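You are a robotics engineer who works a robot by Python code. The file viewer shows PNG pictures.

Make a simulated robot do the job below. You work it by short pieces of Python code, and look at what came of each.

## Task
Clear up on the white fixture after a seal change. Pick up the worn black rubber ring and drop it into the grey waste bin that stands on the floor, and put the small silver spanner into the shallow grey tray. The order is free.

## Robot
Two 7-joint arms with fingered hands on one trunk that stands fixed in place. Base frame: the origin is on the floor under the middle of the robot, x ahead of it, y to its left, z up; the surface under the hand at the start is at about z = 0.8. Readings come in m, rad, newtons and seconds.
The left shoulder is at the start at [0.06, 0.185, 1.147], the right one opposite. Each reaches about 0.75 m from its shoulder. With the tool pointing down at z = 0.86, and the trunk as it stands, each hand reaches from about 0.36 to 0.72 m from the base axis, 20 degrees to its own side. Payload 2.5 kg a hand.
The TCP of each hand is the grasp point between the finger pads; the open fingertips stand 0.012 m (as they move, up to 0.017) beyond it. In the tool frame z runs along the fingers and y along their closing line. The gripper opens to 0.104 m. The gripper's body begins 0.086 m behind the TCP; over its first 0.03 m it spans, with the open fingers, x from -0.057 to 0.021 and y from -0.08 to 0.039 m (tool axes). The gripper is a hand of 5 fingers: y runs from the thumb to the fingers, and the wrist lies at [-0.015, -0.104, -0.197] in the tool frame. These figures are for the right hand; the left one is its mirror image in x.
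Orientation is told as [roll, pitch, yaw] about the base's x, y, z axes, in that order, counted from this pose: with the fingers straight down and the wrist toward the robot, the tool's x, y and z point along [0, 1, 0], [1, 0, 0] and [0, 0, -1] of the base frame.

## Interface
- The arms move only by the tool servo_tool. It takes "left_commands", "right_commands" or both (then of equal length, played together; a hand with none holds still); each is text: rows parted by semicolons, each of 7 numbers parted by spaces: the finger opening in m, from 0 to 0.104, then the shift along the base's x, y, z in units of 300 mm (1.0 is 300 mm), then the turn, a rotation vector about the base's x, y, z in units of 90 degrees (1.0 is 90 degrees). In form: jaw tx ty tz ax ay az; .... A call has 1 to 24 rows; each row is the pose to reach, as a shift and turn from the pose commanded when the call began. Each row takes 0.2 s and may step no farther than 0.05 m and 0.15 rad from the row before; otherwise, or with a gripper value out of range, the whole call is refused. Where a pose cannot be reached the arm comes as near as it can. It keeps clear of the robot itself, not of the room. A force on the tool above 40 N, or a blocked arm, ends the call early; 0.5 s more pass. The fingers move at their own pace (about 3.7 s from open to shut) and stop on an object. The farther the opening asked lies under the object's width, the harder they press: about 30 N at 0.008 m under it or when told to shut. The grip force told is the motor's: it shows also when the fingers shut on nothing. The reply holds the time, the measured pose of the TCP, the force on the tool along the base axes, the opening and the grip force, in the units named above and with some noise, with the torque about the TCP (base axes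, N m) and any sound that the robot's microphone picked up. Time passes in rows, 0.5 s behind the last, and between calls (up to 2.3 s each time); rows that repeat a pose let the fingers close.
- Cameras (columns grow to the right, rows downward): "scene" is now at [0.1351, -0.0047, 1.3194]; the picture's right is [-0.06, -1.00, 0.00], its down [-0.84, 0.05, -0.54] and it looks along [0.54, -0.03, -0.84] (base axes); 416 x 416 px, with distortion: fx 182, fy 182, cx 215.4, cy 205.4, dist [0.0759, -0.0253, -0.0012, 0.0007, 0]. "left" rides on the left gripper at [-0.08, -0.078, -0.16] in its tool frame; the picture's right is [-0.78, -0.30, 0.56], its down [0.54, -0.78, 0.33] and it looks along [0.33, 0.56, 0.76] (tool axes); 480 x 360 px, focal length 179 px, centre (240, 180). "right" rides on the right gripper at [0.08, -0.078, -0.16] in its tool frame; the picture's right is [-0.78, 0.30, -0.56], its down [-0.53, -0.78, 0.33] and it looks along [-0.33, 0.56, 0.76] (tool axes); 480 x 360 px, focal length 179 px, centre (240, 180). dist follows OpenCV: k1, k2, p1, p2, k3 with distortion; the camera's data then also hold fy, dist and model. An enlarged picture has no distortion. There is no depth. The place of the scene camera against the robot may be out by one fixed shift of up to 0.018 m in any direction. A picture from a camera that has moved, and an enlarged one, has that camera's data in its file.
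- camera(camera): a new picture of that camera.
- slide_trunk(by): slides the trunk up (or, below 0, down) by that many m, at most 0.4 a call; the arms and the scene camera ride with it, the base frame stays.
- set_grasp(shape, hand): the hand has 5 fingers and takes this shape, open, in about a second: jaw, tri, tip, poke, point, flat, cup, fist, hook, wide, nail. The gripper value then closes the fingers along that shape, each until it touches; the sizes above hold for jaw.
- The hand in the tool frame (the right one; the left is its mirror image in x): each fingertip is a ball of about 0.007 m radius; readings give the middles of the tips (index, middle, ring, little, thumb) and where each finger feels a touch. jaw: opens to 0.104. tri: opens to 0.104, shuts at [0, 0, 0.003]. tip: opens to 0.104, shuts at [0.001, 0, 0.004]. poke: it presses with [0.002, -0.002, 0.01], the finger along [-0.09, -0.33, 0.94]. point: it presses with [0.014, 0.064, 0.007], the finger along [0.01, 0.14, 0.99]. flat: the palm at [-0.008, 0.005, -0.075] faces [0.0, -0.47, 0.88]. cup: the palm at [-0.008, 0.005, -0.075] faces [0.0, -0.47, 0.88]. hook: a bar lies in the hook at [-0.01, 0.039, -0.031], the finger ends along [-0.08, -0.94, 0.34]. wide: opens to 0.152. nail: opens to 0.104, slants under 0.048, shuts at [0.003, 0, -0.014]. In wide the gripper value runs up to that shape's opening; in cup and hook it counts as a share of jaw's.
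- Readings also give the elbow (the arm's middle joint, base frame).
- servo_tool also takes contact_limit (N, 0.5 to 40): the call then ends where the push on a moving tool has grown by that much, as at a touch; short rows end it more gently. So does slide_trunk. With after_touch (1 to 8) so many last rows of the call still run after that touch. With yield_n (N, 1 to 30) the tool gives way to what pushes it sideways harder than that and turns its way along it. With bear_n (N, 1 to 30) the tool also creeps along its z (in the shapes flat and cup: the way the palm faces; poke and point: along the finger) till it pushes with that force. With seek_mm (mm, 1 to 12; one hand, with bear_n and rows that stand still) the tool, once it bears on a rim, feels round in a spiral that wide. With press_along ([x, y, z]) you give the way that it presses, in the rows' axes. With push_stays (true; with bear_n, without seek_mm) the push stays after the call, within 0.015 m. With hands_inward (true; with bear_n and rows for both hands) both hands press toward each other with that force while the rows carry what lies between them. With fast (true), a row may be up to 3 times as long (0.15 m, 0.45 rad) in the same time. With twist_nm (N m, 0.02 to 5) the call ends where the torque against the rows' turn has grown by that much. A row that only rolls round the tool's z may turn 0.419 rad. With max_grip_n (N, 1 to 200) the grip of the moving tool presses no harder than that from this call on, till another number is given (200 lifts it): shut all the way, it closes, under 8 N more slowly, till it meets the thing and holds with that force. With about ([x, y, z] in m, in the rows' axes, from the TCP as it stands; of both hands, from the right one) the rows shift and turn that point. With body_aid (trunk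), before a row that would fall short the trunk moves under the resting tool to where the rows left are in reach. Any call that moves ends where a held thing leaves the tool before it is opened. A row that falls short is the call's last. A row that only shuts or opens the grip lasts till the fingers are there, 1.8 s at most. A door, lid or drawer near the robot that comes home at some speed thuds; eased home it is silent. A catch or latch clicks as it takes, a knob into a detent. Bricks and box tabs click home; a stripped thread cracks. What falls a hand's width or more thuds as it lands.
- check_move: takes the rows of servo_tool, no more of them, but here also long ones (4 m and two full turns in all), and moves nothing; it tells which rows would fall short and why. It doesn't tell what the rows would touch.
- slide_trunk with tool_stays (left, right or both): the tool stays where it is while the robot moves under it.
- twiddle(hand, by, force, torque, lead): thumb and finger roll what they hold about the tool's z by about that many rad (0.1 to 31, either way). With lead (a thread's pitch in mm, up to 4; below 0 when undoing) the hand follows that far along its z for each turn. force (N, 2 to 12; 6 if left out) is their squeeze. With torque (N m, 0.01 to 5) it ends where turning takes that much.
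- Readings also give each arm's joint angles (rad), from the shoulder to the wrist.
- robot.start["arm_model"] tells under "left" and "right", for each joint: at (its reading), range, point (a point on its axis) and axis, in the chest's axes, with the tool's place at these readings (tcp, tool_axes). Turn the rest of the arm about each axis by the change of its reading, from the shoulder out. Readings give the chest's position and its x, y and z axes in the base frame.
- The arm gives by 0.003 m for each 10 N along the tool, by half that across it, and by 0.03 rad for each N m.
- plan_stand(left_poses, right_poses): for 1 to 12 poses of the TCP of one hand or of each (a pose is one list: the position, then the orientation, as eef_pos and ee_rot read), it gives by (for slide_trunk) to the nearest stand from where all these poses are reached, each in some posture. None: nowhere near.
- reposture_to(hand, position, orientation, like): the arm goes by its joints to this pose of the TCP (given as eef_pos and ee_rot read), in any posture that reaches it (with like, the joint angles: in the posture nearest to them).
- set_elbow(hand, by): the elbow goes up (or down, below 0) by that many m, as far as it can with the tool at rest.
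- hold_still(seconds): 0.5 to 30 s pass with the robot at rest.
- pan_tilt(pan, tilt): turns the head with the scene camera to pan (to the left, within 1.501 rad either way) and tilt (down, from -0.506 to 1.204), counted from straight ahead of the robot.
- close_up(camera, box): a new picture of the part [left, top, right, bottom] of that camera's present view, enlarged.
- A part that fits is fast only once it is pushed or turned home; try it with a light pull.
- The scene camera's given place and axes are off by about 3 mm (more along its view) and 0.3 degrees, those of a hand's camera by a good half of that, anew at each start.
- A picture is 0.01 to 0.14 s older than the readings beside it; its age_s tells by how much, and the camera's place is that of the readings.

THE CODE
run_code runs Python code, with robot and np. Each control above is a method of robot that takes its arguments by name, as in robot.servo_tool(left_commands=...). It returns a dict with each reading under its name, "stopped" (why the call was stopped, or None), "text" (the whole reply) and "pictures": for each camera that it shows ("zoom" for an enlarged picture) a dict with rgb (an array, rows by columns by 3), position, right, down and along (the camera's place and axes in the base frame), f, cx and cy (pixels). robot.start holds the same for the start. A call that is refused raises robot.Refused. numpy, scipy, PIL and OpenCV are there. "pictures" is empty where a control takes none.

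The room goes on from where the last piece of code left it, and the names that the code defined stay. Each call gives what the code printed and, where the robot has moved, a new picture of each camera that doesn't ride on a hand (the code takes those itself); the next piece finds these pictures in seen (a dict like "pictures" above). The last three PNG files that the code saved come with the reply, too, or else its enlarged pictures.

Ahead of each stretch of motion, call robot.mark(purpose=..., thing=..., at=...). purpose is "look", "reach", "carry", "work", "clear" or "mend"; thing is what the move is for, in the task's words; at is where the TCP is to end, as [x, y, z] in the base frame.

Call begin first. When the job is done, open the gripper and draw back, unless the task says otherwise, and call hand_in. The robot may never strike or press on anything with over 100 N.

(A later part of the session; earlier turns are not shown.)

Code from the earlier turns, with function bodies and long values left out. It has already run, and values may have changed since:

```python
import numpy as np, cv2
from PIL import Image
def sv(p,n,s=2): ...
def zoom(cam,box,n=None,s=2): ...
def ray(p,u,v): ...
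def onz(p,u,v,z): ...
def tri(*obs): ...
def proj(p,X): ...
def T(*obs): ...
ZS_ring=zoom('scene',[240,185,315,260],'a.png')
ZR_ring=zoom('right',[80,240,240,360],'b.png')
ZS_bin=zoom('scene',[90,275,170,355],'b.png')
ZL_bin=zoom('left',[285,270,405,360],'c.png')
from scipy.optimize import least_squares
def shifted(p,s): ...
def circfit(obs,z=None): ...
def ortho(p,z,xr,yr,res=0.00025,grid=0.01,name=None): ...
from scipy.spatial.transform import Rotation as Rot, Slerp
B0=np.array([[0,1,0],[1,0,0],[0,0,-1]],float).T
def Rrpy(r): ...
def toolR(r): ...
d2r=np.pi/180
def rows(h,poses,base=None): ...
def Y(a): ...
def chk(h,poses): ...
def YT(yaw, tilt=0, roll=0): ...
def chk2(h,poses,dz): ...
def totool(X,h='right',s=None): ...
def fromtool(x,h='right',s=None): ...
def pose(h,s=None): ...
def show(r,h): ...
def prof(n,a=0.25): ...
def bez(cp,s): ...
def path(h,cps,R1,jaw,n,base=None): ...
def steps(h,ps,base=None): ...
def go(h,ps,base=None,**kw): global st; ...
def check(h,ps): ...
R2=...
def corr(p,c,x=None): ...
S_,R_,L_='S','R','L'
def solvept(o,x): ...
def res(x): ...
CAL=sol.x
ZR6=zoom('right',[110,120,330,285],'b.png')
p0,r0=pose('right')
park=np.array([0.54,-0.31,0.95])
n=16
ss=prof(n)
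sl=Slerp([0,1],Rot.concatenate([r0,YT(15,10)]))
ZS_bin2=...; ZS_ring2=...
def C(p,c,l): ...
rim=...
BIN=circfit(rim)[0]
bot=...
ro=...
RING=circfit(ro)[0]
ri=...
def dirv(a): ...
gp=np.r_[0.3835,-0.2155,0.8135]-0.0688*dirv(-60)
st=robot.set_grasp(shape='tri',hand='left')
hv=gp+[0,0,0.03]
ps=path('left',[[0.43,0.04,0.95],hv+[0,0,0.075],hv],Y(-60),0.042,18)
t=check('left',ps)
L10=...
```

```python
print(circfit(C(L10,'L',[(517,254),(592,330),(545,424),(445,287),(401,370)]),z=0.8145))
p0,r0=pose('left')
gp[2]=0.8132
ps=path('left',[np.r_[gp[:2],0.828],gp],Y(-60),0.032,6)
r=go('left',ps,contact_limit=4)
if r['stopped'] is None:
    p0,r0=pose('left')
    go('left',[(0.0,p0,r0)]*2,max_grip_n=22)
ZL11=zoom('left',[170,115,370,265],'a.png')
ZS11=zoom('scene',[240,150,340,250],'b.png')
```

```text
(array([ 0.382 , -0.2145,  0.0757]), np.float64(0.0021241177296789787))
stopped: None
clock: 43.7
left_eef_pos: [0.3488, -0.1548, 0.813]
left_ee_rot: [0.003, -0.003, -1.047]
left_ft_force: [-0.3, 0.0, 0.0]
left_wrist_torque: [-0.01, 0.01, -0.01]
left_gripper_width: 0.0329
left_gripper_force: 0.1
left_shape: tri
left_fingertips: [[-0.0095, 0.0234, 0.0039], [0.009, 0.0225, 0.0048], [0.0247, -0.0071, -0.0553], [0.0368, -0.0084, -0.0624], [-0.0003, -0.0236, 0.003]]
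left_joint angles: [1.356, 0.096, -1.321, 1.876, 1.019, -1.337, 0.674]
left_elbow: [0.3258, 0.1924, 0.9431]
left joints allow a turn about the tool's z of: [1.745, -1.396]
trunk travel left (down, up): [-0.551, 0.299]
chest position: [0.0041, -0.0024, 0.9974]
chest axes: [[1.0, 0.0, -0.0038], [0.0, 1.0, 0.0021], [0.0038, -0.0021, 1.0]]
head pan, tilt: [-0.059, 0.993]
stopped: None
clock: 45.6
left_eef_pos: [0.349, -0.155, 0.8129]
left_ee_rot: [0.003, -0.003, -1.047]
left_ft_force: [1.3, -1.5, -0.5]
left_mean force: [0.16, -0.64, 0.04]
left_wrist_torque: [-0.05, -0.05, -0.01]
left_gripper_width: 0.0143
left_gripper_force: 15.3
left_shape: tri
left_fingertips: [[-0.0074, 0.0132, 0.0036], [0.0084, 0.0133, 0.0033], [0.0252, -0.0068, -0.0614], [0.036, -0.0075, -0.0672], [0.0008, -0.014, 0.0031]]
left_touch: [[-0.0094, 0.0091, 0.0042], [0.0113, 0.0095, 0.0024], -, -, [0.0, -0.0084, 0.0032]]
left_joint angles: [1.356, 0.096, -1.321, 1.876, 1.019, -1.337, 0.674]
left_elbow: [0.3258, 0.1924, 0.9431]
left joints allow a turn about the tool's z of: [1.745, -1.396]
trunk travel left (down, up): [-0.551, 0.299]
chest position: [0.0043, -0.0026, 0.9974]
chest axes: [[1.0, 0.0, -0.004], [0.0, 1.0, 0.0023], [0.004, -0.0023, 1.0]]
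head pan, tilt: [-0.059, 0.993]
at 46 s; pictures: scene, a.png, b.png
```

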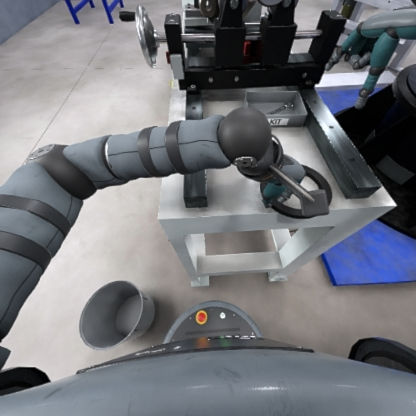

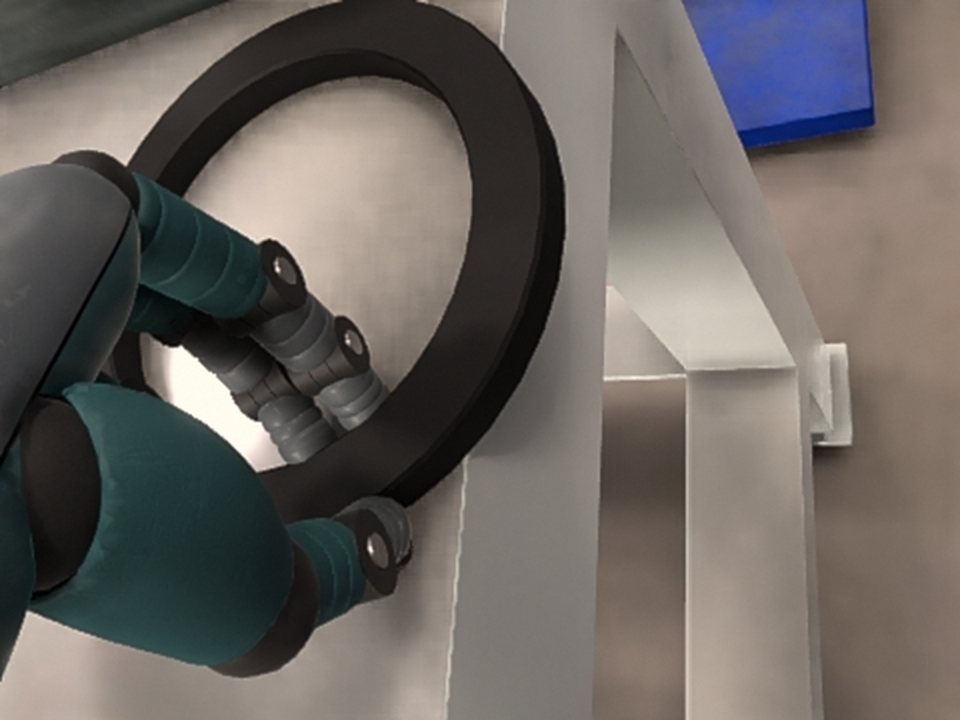

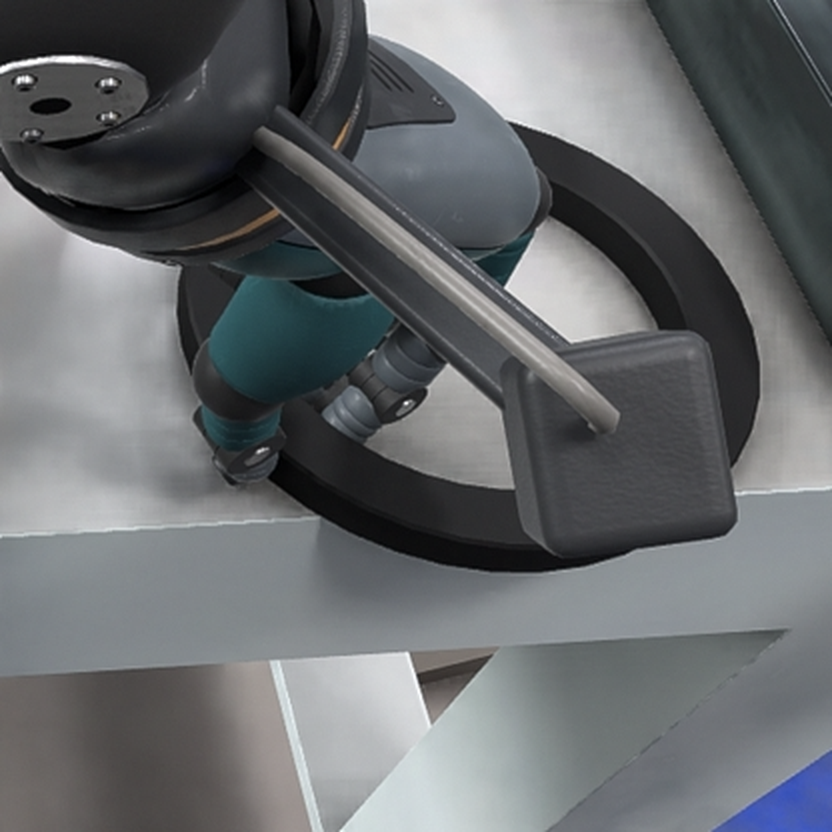

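```python
bp=np.r_[0.206,0.405,0.315]-0.0688*dirv(40)
robot.mark(purpose='carry',thing='worn black rubber ring',at=bp.tolist())
p0,r0=pose('left')
ps=path('left',[p0+[0,0,0.025],p0+[0.008,0.006,0.05]],r0,0.0,7)
go('left',ps)
ZL12=zoom('left',[170,115,370,265],'a.png')
ZS12=zoom('scene',[230,130,350,250],'b.png')
```

```text
stopped: None
clock: 47.5
left_eef_pos: [0.3567, -0.1494, 0.8645]
left_ee_rot: [0.003, 0.002, -1.048]
left_ft_force: [0.6, -0.1, -1.9]
left_wrist_torque: [0.09, 0.03, -0.01]
left_gripper_width: 0.0133
left_gripper_force: 21.9
left_shape: tri
left_fingertips: [[-0.0084, 0.0139, 0.0036], [0.0091, 0.0143, 0.0035], [0.0253, -0.0056, -0.0666], [0.0365, -0.0063, -0.0708], [0.0008, -0.0131, 0.0016]]
left_touch: [[-0.01, 0.0104, 0.0037], [0.01, 0.0113, 0.0037], -, -, [0.0019, -0.0078, 0.003]]
left_joint angles: [1.454, 0.089, -1.215, 1.838, 1.15, -1.415, 0.63]
left_elbow: [0.3283, 0.1897, 0.9697]
left joints allow a turn about the tool's z of: [1.745, -1.396]
trunk travel left (down, up): [-0.551, 0.299]
chest position: [0.0044, -0.0024, 0.9974]
chest axes: [[1.0, 0.0, -0.0041], [0.0, 1.0, 0.0021], [0.0041, -0.0021, 1.0]]
head pan, tilt: [-0.059, 0.993]
at 48 s; pictures: scene, a.png, b.png
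```

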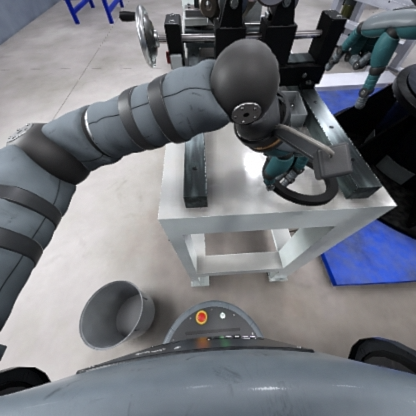

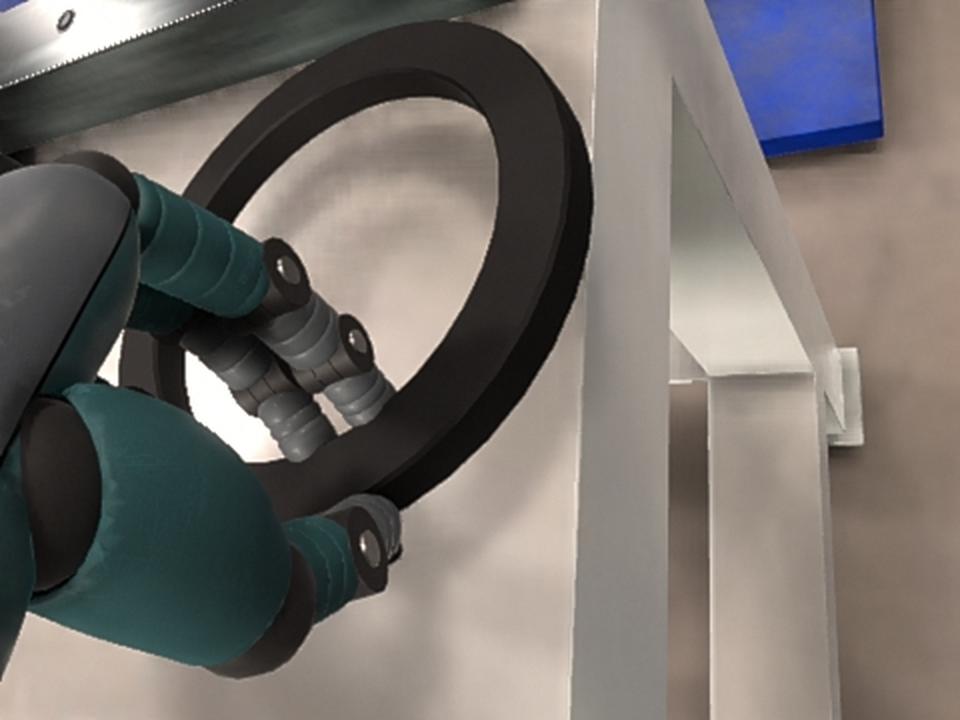

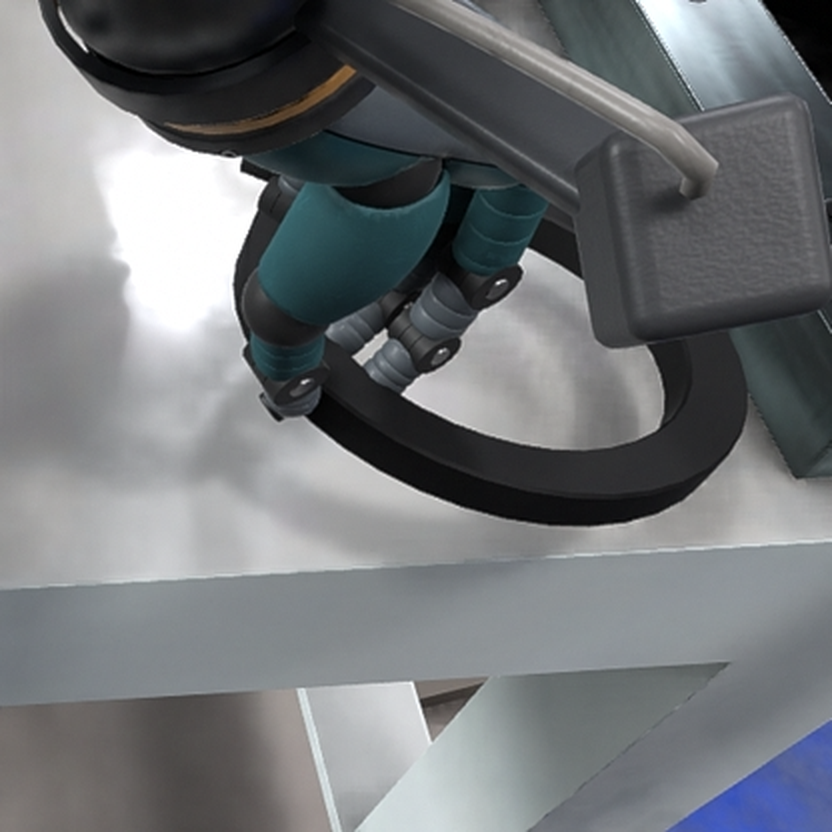

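```python
def ringfit(ob,s=None):
    # ob: (pic,u,v,radius,depth below top)
    def f(x):
        Rr=Rot.from_rotvec([x[3],x[4],0]).as_matrix();out=[]
        for p,u,v,rad,dz in ob:
            o,d=ray(p,u/2,v/2);o2=totool(o,'left',s);d2=totool(o+d,'left',s)-o2
            o3=Rr.T@(o2-x[:3]);d3=Rr.T@d2
            q=o3+d3*(dz-o3[2])/d3[2];out.append(np.linalg.norm(q[:2])-rad)
        return np.array(out)
    so=least_squares(f,[0,0.068,0.01,0.17,0],x_scale=[.01,.01,.01,.1,.1]);return so.x,np.abs(so.fun).max()
l=corr(ZL12,'L');s_=corr(ZS12,'S')
ob=[(l,u,v,0.0603,0) for u,v in [(405,67),(499,190),(460,320),(380,416),(290,460),(280,118)]]+[(l,u,v,0.077,0) for u,v in [(440,21),(567,180),(520,340),(260,103),(120,370)]]+[(l,410,97,0.0603,0.0137),(l,592,190,0.077,0.0137)]+[(s_,560,450,0.0603,0),(s_,420,408,0.0603,0),(s_,580,525,0.077,0.0137),(s_,747,400,0.077,0),(s_,234,285,0.077,0)]
x,e=ringfit(ob);print(x,np.degrees(x[3:]),e);RC=x
from scipy.interpolate import CubicSpline
def spath(h,wps,jaw,n,a=0.2):
    p0,r0=pose(h);e0=r0.as_euler('ZYX',degrees=True)
    A=np.array([np.r_[p0,e0[0],-e0[1]]]+[np.array(w,float) for w in wps])
    L=np.r_[0,np.cumsum(np.linalg.norm(np.diff(A[:,:3],axis=0),axis=1))]
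    cs=CubicSpline(L/L[-1],A,bc_type='natural')
    return [(jaw,cs(s)[:3],YT(cs(s)[3],cs(s)[4])) for s in prof(n,a)]
ps=spath('left',[[0.385,-0.06,0.912,-54,0],[0.415,0.12,0.925,-35,0],[0.40,0.29,0.855,-8,0],[0.32,0.37,0.70,15,0],[0.215,0.375,0.52,35,0]],0.0,24,0.17)
for j,p,r in ps: print(p,p+r.as_matrix()@B0@x[:3])
t=check('left',ps)
t=check('left',ps[1::2]+[(0,bp+[0.01,0,0.07],Y(42)),(0,bp,Y(42))])
```

```text
[-0.0037  0.0639  0.009   0.1572 -0.0509] [ 9.0045 -2.9177] 0.001947781396120507
[ 0.3582 -0.145   0.8672] [ 0.3872 -0.202   0.8581]
[ 0.3627 -0.1316  0.8754] [ 0.3926 -0.1883  0.8663]
[ 0.3702 -0.1092  0.8885] [ 0.4014 -0.1651  0.8795]
[ 0.3802 -0.077   0.905 ] [ 0.4136 -0.1316  0.8959]
[ 0.3908 -0.0375  0.9193] [ 0.4271 -0.0902  0.9103]
[0.3999 0.0043 0.9276] [ 0.4397 -0.0458  0.9187]
[0.4073 0.0478 0.9305] [0.451  0.001  0.9215]
[0.4128 0.0924 0.9285] [0.4605 0.0497 0.9195]
[0.416  0.1374 0.922 ] [0.4678 0.0998 0.913 ]
[0.4166 0.1817 0.9113] [0.4722 0.1501 0.9023]
[0.4141 0.2239 0.896 ] [0.473  0.1989 0.887 ]
[0.408  0.2623 0.8757] [0.4694 0.2442 0.8667]
[0.3979 0.2954 0.8501] [0.4609 0.284  0.8411]
[0.3835 0.322  0.8191] [0.4474 0.3171 0.8101]
[0.3659 0.3427 0.7841] [0.4299 0.3438 0.7751]
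[0.3458 0.3579 0.7466] [0.4095 0.3647 0.7376]
[0.3244 0.3684 0.7079] [0.3873 0.3804 0.6989]
[0.3026 0.3747 0.6693] [0.3643 0.3916 0.6603]
[0.2806 0.3777 0.6312] [0.3409 0.3992 0.6222]
[0.2585 0.3782 0.5935] [0.3171 0.404  0.5845]
[0.2395 0.3772 0.5613] [0.2964 0.4065 0.5523]
[0.2259 0.376  0.5383] [0.2815 0.4078 0.5293]
[0.2177 0.3753 0.5246] [0.2725 0.4084 0.5156]
[0.215 0.375 0.52 ] [0.2694 0.4087 0.511 ]
every row is in reach
left fingertips at the last pose, as now bent (base frame): [[0.231, 0.376, 0.515], [0.222, 0.391, 0.515], [0.196, 0.393, 0.585], [0.188, 0.402, 0.59], [0.203, 0.369, 0.517]] [np.float64(0.04564359431134552), 0.11481903091076301]
every row is in reach
left fingertips at the last pose, as now bent (base frame): [[0.169, 0.364, 0.31], [0.158, 0.378, 0.31], [0.132, 0.376, 0.38], [0.123, 0.385, 0.385], [0.143, 0.353, 0.312]] [np.float64(0.14526047305389309), 0.22931765656464348]
at 48 s; pictures: scene
```

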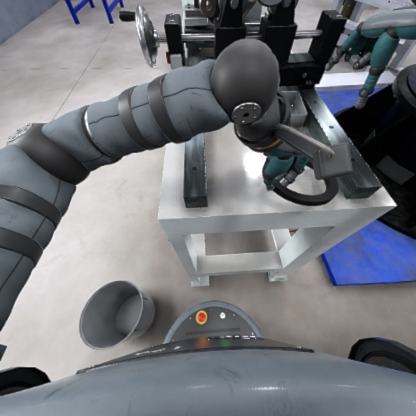

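```python
robot.mark(purpose='carry',thing='worn black rubber ring',at=bp.tolist())
go('left',ps)
L13=robot.camera(camera='left')['pictures']['left'];sv(L13,'a.png')
ZS13=zoom('scene',[10,230,180,400],'b.png')
ZL13=zoom('left',[170,115,370,265],'c.png')
```

```text
stopped: stopped in row 9 (left hand): the held thing left the tool; the commanded pose is now the measured one
clock: 49.5
left_eef_pos: [0.4131, 0.1072, 0.9266]
left_ee_rot: [-0.008, -0.005, -0.639]
left_ft_force: [0.5, -0.7, -0.5]
left_wrist_torque: [-0.04, 0.0, -0.01]
left_gripper_width: 0.0
left_gripper_force: 1.8
left_shape: tri
left_fingertips: [[-0.0096, 0.0076, 0.004], [0.0086, 0.0054, 0.0034], [0.0252, -0.0077, -0.0563], [0.0357, -0.0087, -0.0631], [-0.0004, -0.0062, 0.0019]]
left_joint angles: [1.436, 0.86, -0.873, 2.072, 1.449, -1.567, 0.504]
left_elbow: [0.2446, 0.3803, 0.9822]
left joints allow a turn about the tool's z of: [2.793, -2.967]
trunk travel left (down, up): [-0.552, 0.298]
chest position: [0.0025, 0.0004, 0.9964]
chest axes: [[1.0, 0.0, -0.0035], [0.0, 1.0, -0.0002], [0.0035, 0.0002, 1.0]]
head pan, tilt: [-0.059, 0.993]
stopped in row 9 (left hand): the held thing left the tool; the commanded pose is now the measured one
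at 50 s; pictures: scene, a.png, b.png, c.png
```

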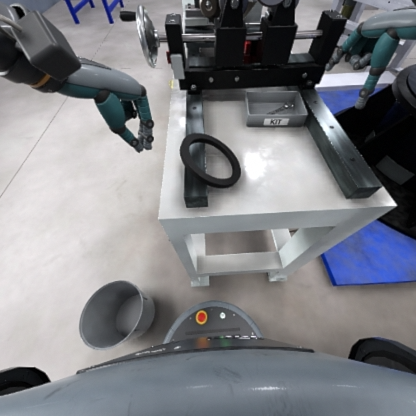

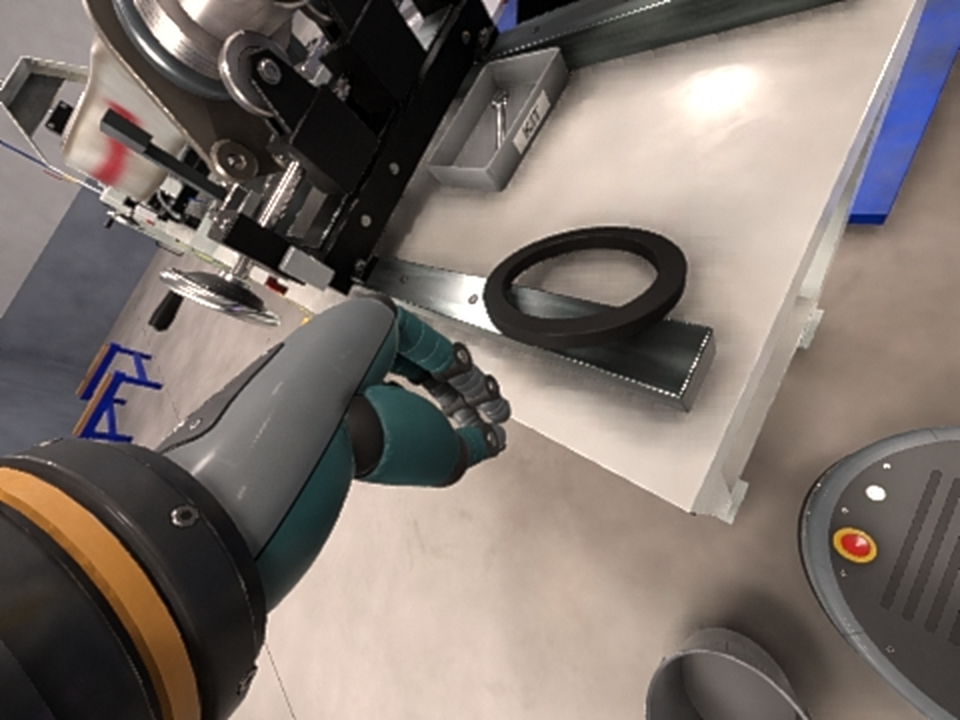

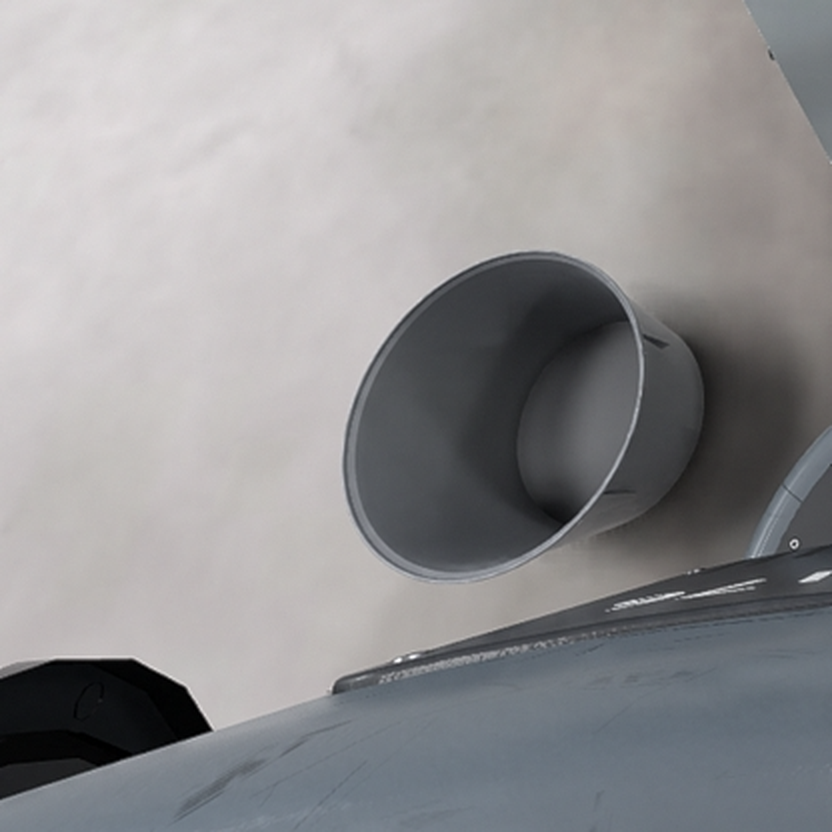

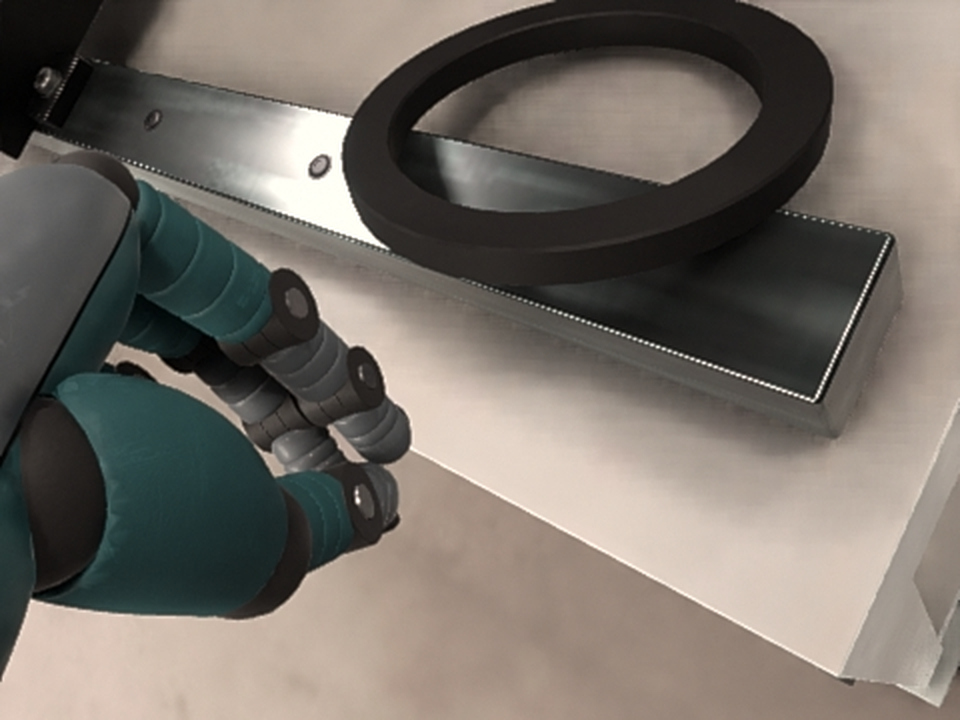

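```python
ZS14=zoom('scene',[168,118,254,204],'a.png')
ZL14=zoom('left',[225,95,365,200],'b.png')
R14=robot.camera(camera='right')['pictures']['right'];sv(R14,'c.png')
```

```text
at 50 s; pictures: a.png, b.png, c.png
```

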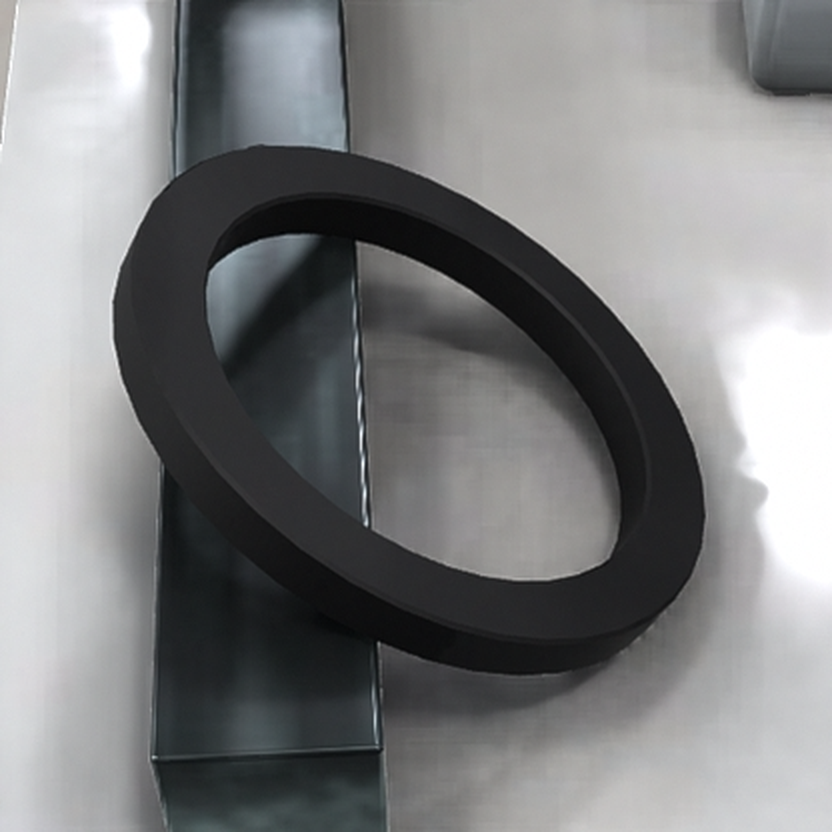

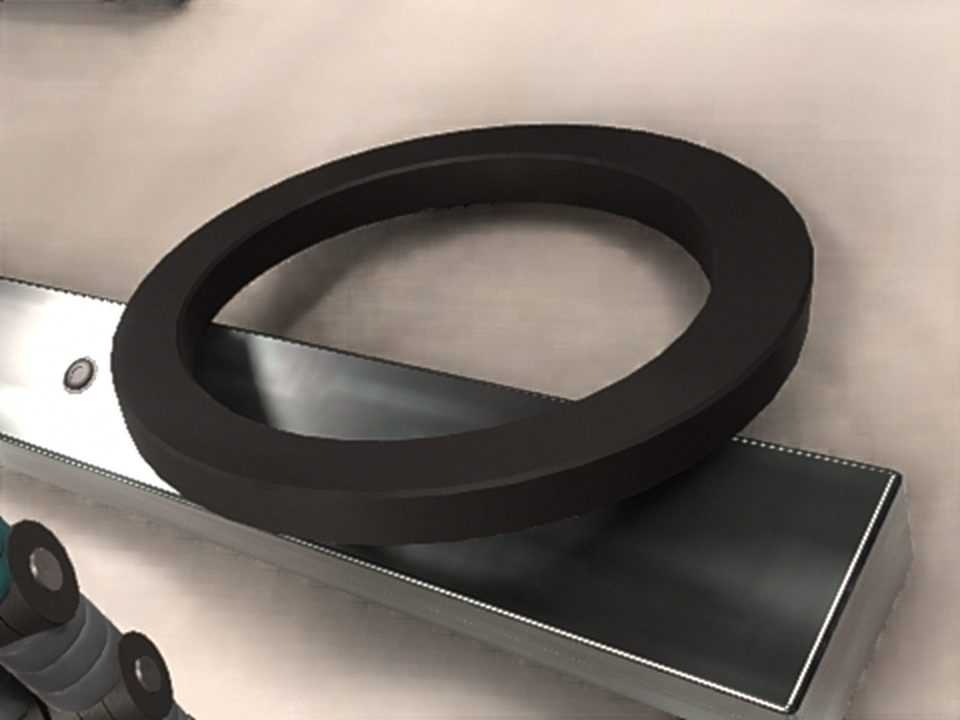

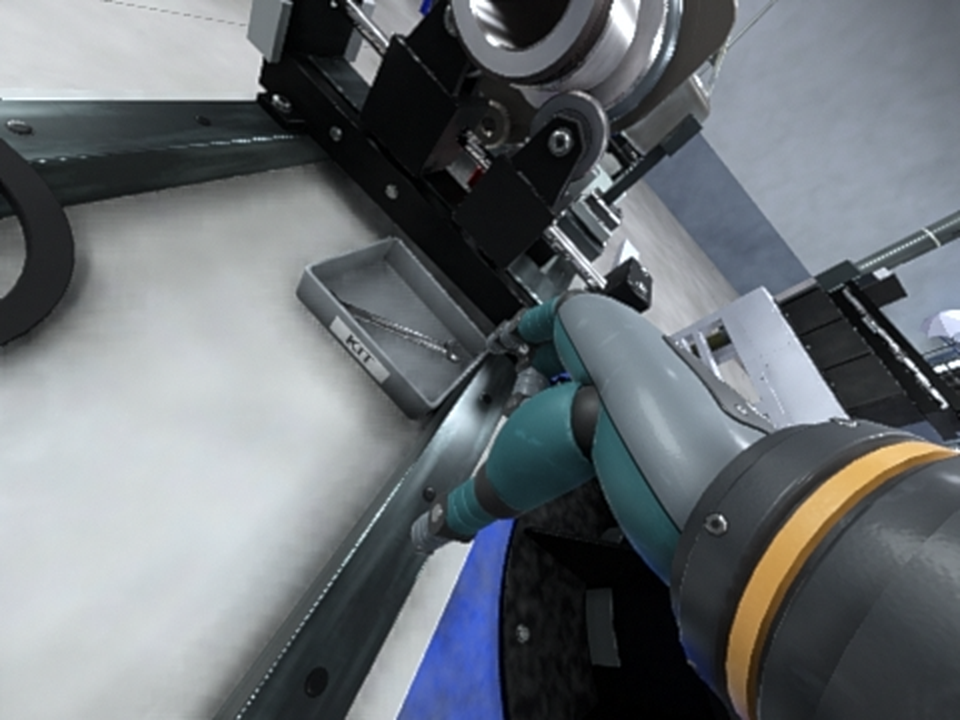

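```python
def ringfitW(ob,x0):
    def f(x):
        Rr=Rot.from_rotvec([x[3],x[4],0]).as_matrix();out=[]
        for p,u,v,rad,dz in ob:
            o,d=ray(p,u/2,v/2);o3=Rr.T@(o-x[:3]);d3=Rr.T@d
            q=o3+d3*(-dz-o3[2])/d3[2];out.append(np.linalg.norm(q[:2])-rad)
        return np.array(out)
    so=least_squares(f,x0,x_scale=[.01,.01,.01,.1,.1]);return so.x,np.round(so.fun,4)
l=corr(ZL14,'L');s_=corr(ZS14,'S')
ob=[(l,u,v,0.0603,0) for u,v in [(520,154),(713,275),(370,440),(178,335),(580,400),(300,212)]]+[(l,u,v,0.077,0) for u,v in [(555,125),(812,255),(380,494),(112,355),(260,196),(700,405)]]+[(l,520,202,0.0603,0.0137),(l,380,545,0.077,0.0137)]+[(s_,u,v,0.0603,0) for u,v in [(320,194),(205,295),(530,581),(650,480),(330,500)]]+[(s_,u,v,0.077,0) for u,v in [(285,146),(705,510),(560,262),(530,640)]]+[(s_,530,674,0.077,0.0137),(s_,114,320,0.077,0.0137),(s_,310,234,0.0603,0.0137)]
xr,e=ringfitW(ob,[0.45,-0.03,0.845,0.45,0]);print(xr,np.degrees(xr[3:]),e)
Rr=Rot.from_rotvec([xr[3],xr[4],0]).as_matrix()
for n,q in dict(top_out=[0,0.077,0],top_in=[0,0.0603,0],bot_out=[0,0.077,-0.0137],bot_in=[0,0.0603,-0.0137],wall=[0,0.0687,-0.007],low=[0,-0.077,-0.0137]).items(): print(n,xr[:3]+Rr@q)
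for yaw,tl in ((-90,0),(-90,20),(-90,60),(-80,0)):
    ps=[(0.04,[0.455,0.03,0.91],YT(yaw,tl)),(0.04,[0.455,0.03,0.855],YT(yaw,tl)),(0.04,[0.455,-0.02,0.93],YT(yaw,min(tl,20))),(0.04,[0.455,-0.07,1.0],YT(yaw,0)),(0.04,[0.45,0.12,1.01],YT(-60,0)),(0.04,[0.44,0.28,0.95],YT(-30,0)),(0.04,[0.34,0.38,0.75],YT(0,0)),(0.04,[0.22,0.405,0.52],YT(30,0)),(0.04,[0.206,0.405,0.36],YT(35,0))]
    print(yaw,tl,robot.check_move(left_commands=rows('left',ps,pose('left')))['text'].split('\n')[0])
```

```text
[ 0.4536 -0.0283  0.8496  0.4938  0.0075] [28.2911  0.4312] [ 0.0005 -0.0009  0.0002  0.      0.0007 -0.0034 -0.0003  0.0002  0.0004
  0.     -0.0016  0.0003  0.0008 -0.0002  0.0012 -0.0004  0.0001  0.0008
 -0.0004  0.0011  0.0009  0.0017  0.0003 -0.0002 -0.0004  0.0017]
top_out [0.4537 0.0395 0.8861]
top_in [0.4537 0.0248 0.8782]
bot_out [0.4536 0.046  0.8741]
bot_in [0.4536 0.0313 0.8662]
wall [0.4536 0.0355 0.876 ]
low [ 0.4533 -0.0896  0.8011]
-90 0 every row is in reach
-90 20 every row is in reach
-90 60 every row is in reach
-80 0 every row is in reach
at 50 s; pictures: scene
```

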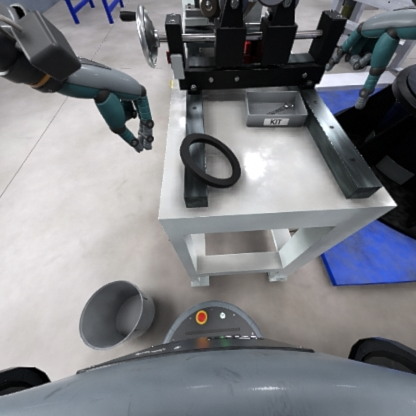

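```python
ZS15=zoom('scene',[95,85,170,160],'a.png')
ZL15=zoom('left',[170,140,300,250],'b.png')
l=corr(ZL13,'L')
for n,u,v,xx in [('DIP',366,375,-0.0165),('PIP',295,302,-0.0175),('thIP',362,498,-0.008)]:
    o,d=ray(l,u/2,v/2);o2=totool(o,'left');d2=totool(o+d,'left')-o2
    print(n,o2+d2*(xx-o2[0])/d2[0])
```

```text
DIP [-0.0165  0.0154 -0.0054]
PIP [-0.0175  0.0255 -0.0285]
thIP [-0.008  -0.0116 -0.0105]
at 50 s; pictures: a.png, b.png
```

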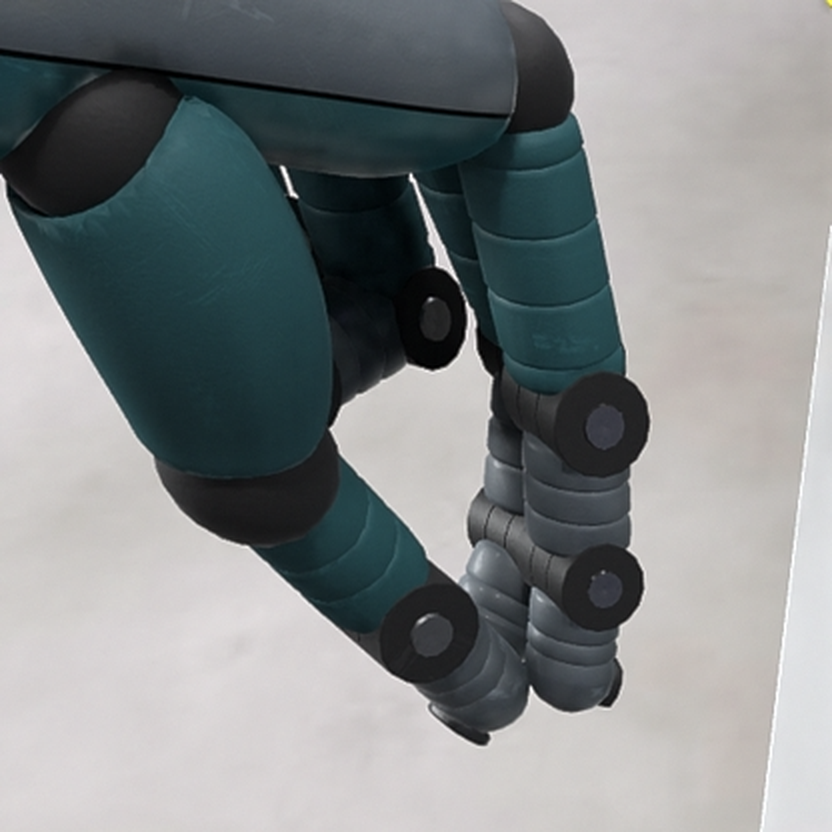

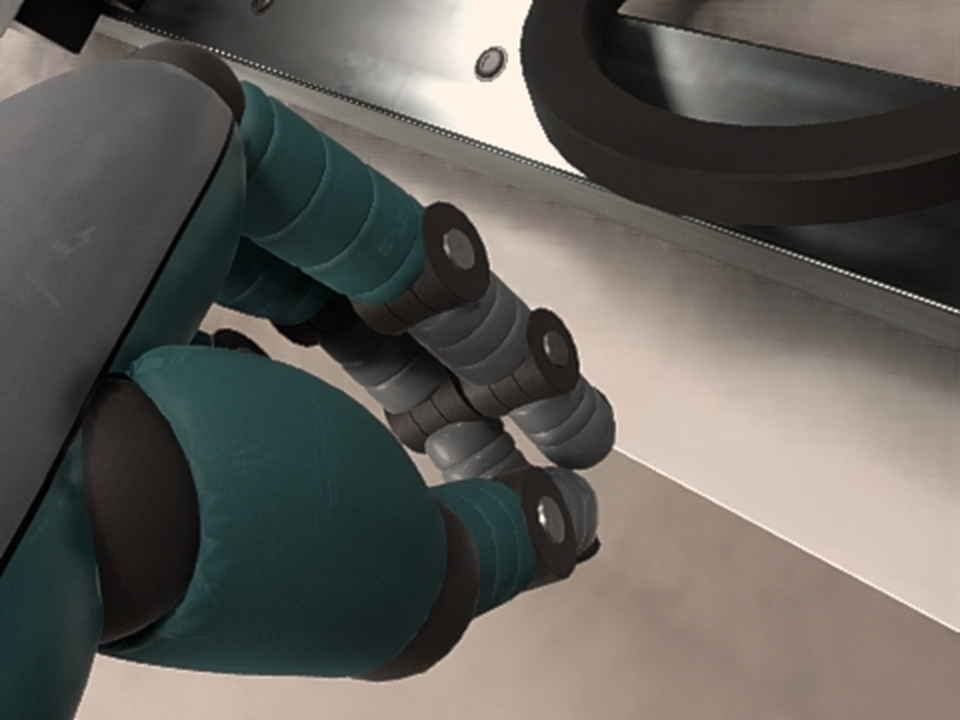

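```python
F={}
for k,o in {'PIP':[(S_,ZS15,603,426),(L_,ZL15,458,248)],'DIP':[(S_,ZS15,604,589),(L_,ZL15,555,350)],'IP':[(S_,ZS15,431,635),(L_,ZL15,549,519)],'thMCP':[(S_,ZS15,250,470),(L_,ZL15,425,565)],'ringPIP':[(S_,ZS15,435,318),(L_,ZL15,222,368)],'idxtip':[(S_,ZS15,570,672),(L_,ZL15,578,432)]}.items():
    X,e=solvept(o,CAL);F[k]=totool(X,'left');print(k,F[k],np.abs(e).max().round(4))
def draw(tcp,tilt,name):
    sc=5000;im=np.full((700,1000,3),255,np.uint8)
    def px(y,z): return (int((0.10-y)*sc),int((0.935-z)*sc))
    cv2.rectangle(im,px(0.038,0.843),px(-0.01,0.80),(90,90,90),-1)
    for xx,col in ((0.035,(200,200,200)),(0.01,(130,130,130)),(0,(0,0,0))):
        ro_,ri_=np.sqrt(0.077**2-xx**2),np.sqrt(0.0603**2-xx**2)
        pl=[px(*(xr[:3]+Rr@q)[1:]) for q in ([0,ro_,0],[0,ri_,0],[0,ri_,-0.0137],[0,ro_,-0.0137])]
        cv2.fillPoly(im,[np.array(pl)],col)
    M=YT(-90,tilt).as_matrix()@B0
    def w(q): return px(*(np.array(tcp)+M@np.array(q))[1:])
    ov=im.copy()
    for ch,col in (([[0,0.007,0.004],F['DIP'],F['PIP']],(255,0,0)),([[0,-0.0065,0.002],F['IP'],F['thMCP']],(0,0,255))):
        for a,b in zip(ch,ch[1:]): cv2.line(ov,w(a),w(b),col,int(0.0145*sc))
    cv2.circle(ov,w(F['ringPIP']),int(0.008*sc),(0,200,0),-1)
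    Image.fromarray(cv2.addWeighted(im,0.6,ov,0.4,0)).save(name)
draw([0.4536,0.0365,0.857],0,'a.png');draw([0.4536,0.026,0.8555],25,'b.png')
```

```text
PIP [-0.0209  0.0203 -0.0349] 0.0
DIP [-0.0187  0.012  -0.0104] 0.0001
IP [-0.0107 -0.0144 -0.0161] 0.0001
thMCP [-0.0132 -0.0291 -0.054 ] 0.0005
ringPIP [ 0.0329  0.0345 -0.0274] 0.0002
idxtip [-0.0106  0.0057  0.0051] 0.0002
at 50 s; pictures: a.png, b.png
```

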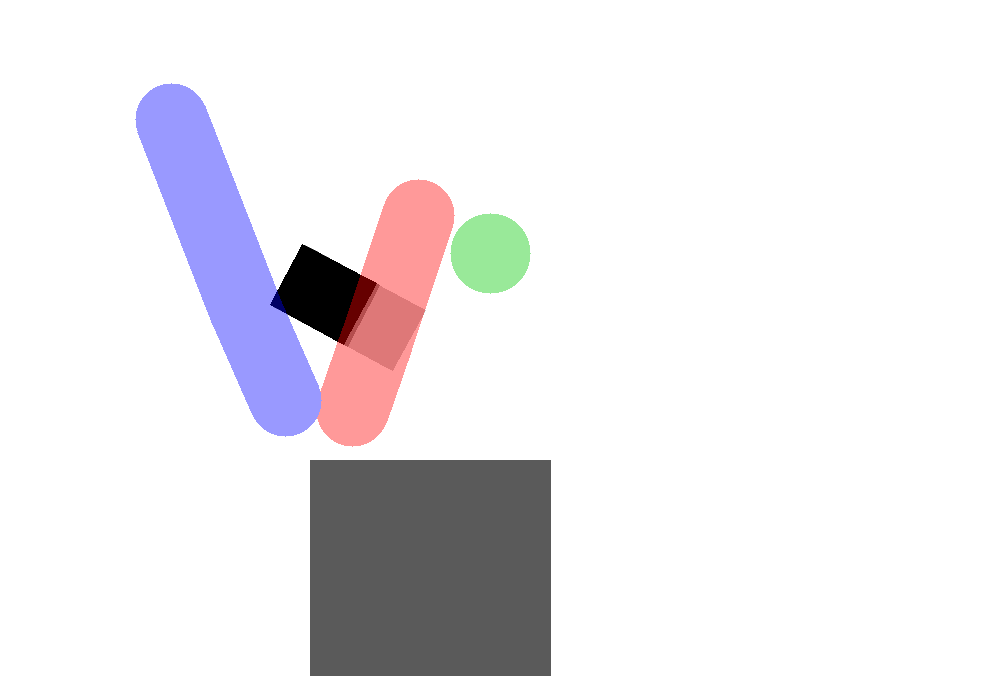

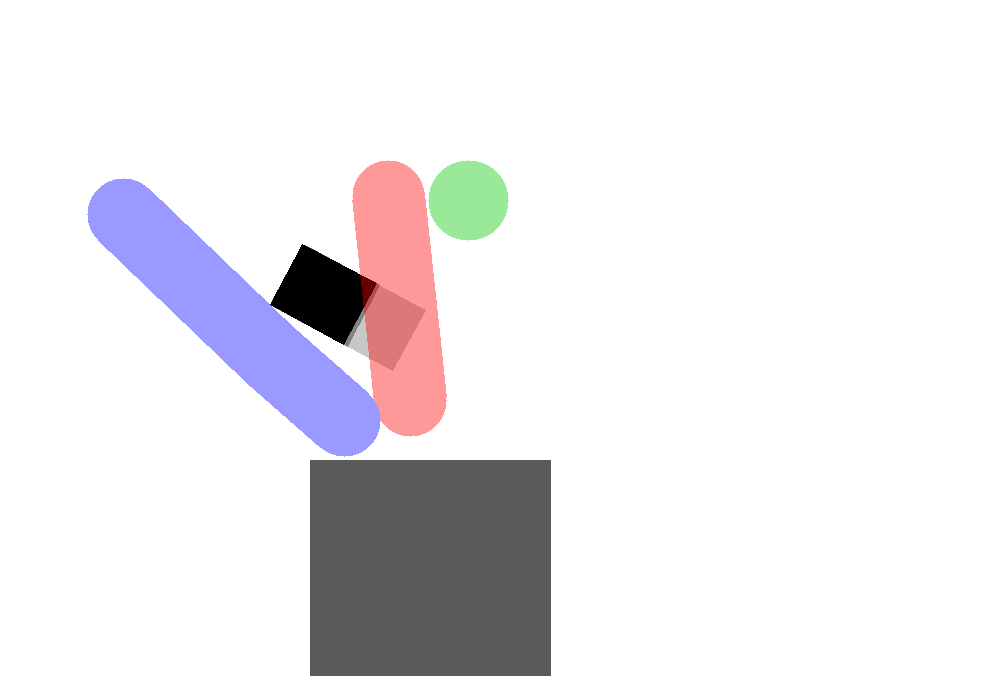

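```python
g2=np.array([0.4536,0.0325,0.858]);Rg=YT(-90,12)
robot.mark(purpose='mend',thing='worn black rubber ring',at=g2.tolist())
pre=np.array([0.4536,0.040,0.903])
ps=path('left',[[0.448,0.05,0.93],pre],Rg,0.044,10)
t=check('left',ps)
if 'every row' in t:
    go('left',ps)
    print(fromtool(st['left_fingertips'],'left'))
ZS16=zoom('scene',[150,100,254,204],'a.png')
ZL16=zoom('left',[170,115,370,265],'b.png')
```

```text
every row is in reach
left fingertips at the last pose, as now bent (base frame): [[0.445, 0.033, 0.899], [0.463, 0.034, 0.899], [0.479, 0.057, 0.954], [0.49, 0.061, 0.961], [0.454, 0.044, 0.898]] [np.float64(0.014589341871203268), 0.12687212973106052]
stopped: None
clock: 52.1
left_eef_pos: [0.4538, 0.0378, 0.9031]
left_ee_rot: [0.0, -0.212, -1.577]
left_ft_force: [0.1, 0.6, -0.1]
left_wrist_torque: [0.0, 0.01, 0.0]
left_gripper_width: 0.0445
left_gripper_force: 0.0
left_shape: tri
left_fingertips: [[-0.0095, 0.0286, 0.0047], [0.0085, 0.0289, 0.0042], [0.0253, -0.0076, -0.0553], [0.0361, -0.0077, -0.0622], [-0.0002, -0.0308, 0.0031]]
left_joint angles: [1.279, 0.557, -0.794, 1.492, 1.822, -1.501, -0.684]
left_elbow: [0.29, 0.3142, 0.9424]
left joints allow a turn about the tool's z of: [1.047, -4.014]
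trunk travel left (down, up): [-0.552, 0.298]
chest position: [0.0046, -0.0001, 0.9969]
chest axes: [[1.0, 0.0, -0.0042], [0.0, 1.0, 0.001], [0.0042, -0.001, 1.0]]
head pan, tilt: [-0.059, 0.993]
[[0.4441 0.0089 0.9045]
 [0.4621 0.0086 0.9051]
 [0.4792 0.0567 0.9556]
 [0.49   0.0582 0.9623]
 [0.4538 0.0673 0.8936]]
at 52 s; pictures: scene, a.png, b.png
```

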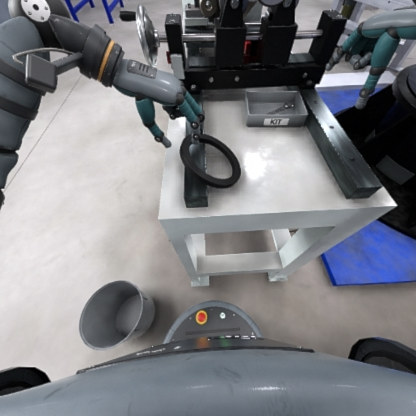

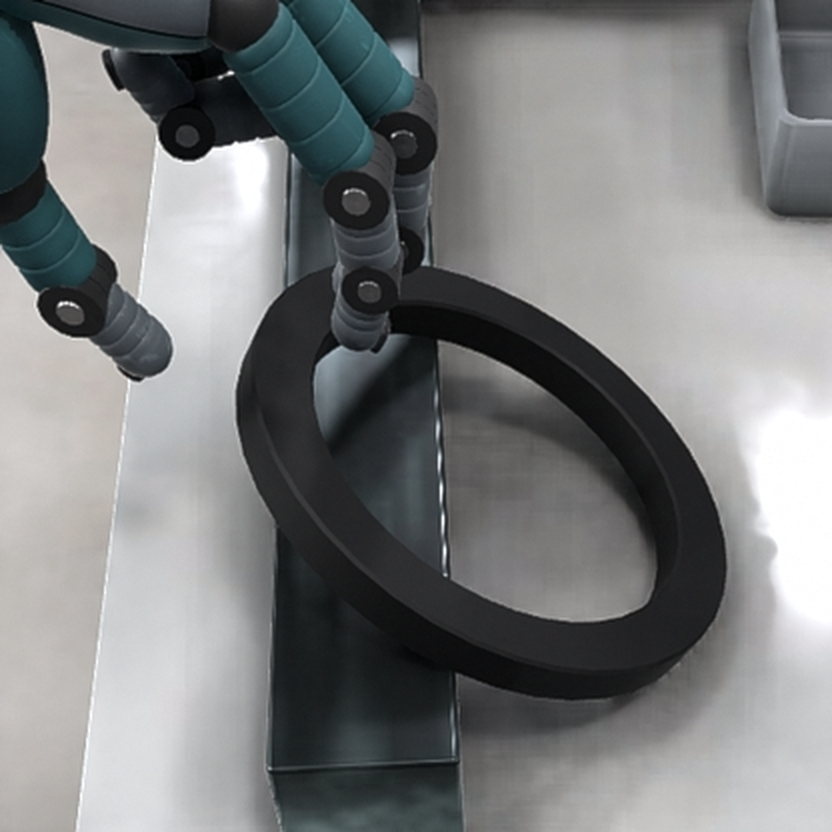

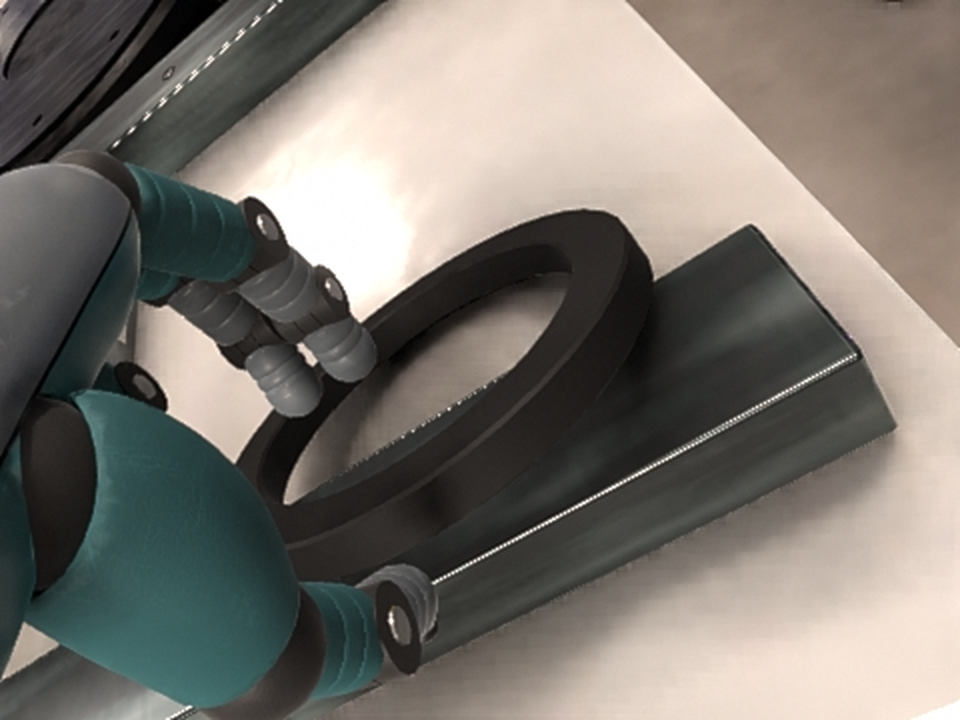

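```python
g2=np.array([0.4536,0.0325,0.8575])
ps=path('left',[g2],Rg,0.034,8)
r=go('left',ps,contact_limit=3)
if r['stopped'] is None:
    p0,r0=pose('left')
    go('left',[(0.0,p0,r0)]*3,max_grip_n=15)
ZS17=zoom('scene',[150,100,254,204],'a.png')
ZL17=zoom('left',[170,115,370,265],'b.png')
```

```text
stopped: None
clock: 54.5
left_eef_pos: [0.4533, 0.0346, 0.8578]
left_ee_rot: [0.001, -0.212, -1.567]
left_ft_force: [-1.3, 0.7, 0.0]
left_wrist_torque: [-0.01, -0.01, 0.0]
left_gripper_width: 0.0334
left_gripper_force: 0.0
left_shape: tri
left_fingertips: [[-0.0085, 0.0235, 0.005], [0.0081, 0.0245, 0.0037], [0.0245, -0.0073, -0.0549], [0.0362, -0.0081, -0.0609], [0.0005, -0.0254, 0.0029]]
left_joint angles: [1.171, 0.571, -0.813, 1.534, 1.77, -1.426, -0.726]
left_elbow: [0.2819, 0.321, 0.9197]
left joints allow a turn about the tool's z of: [1.92, -4.014]
trunk travel left (down, up): [-0.552, 0.298]
chest position: [0.0046, -0.0, 0.9969]
chest axes: [[1.0, 0.0, -0.0042], [0.0, 1.0, 0.0009], [0.0042, -0.0009, 1.0]]
head pan, tilt: [-0.059, 0.993]
stopped: None
clock: 56.6
left_eef_pos: [0.4538, 0.0339, 0.8566]
left_ee_rot: [-0.002, -0.212, -1.564]
left_ft_force: [0.8, -1.3, 0.1]
left_mean force: [0.34, -0.42, 0.03]
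left_wrist_torque: [-0.02, 0.05, 0.14]
left_gripper_width: 0.0016
left_gripper_force: 15.5
left_shape: tri
left_fingertips: [[-0.0092, 0.0078, 0.0021], [0.0096, 0.0015, 0.002], [0.0253, -0.0067, -0.0611], [0.036, -0.0073, -0.0672], [-0.0007, -0.004, 0.0013]]
left_touch: [[-0.0128, 0.0153, -0.017], -, -, -, [-0.0007, -0.0067, -0.0192]]
left_joint angles: [1.168, 0.572, -0.813, 1.539, 1.768, -1.422, -0.721]
left_elbow: [0.279, 0.3187, 0.9187]
left joints allow a turn about the tool's z of: [1.92, -4.014]
trunk travel left (down, up): [-0.552, 0.298]
chest position: [0.0048, -0.0002, 0.9969]
chest axes: [[1.0, 0.0, -0.0044], [0.0, 1.0, 0.0011], [0.0044, -0.0011, 1.0]]
head pan, tilt: [-0.059, 0.993]
at 57 s; pictures: scene, a.png, b.png
```

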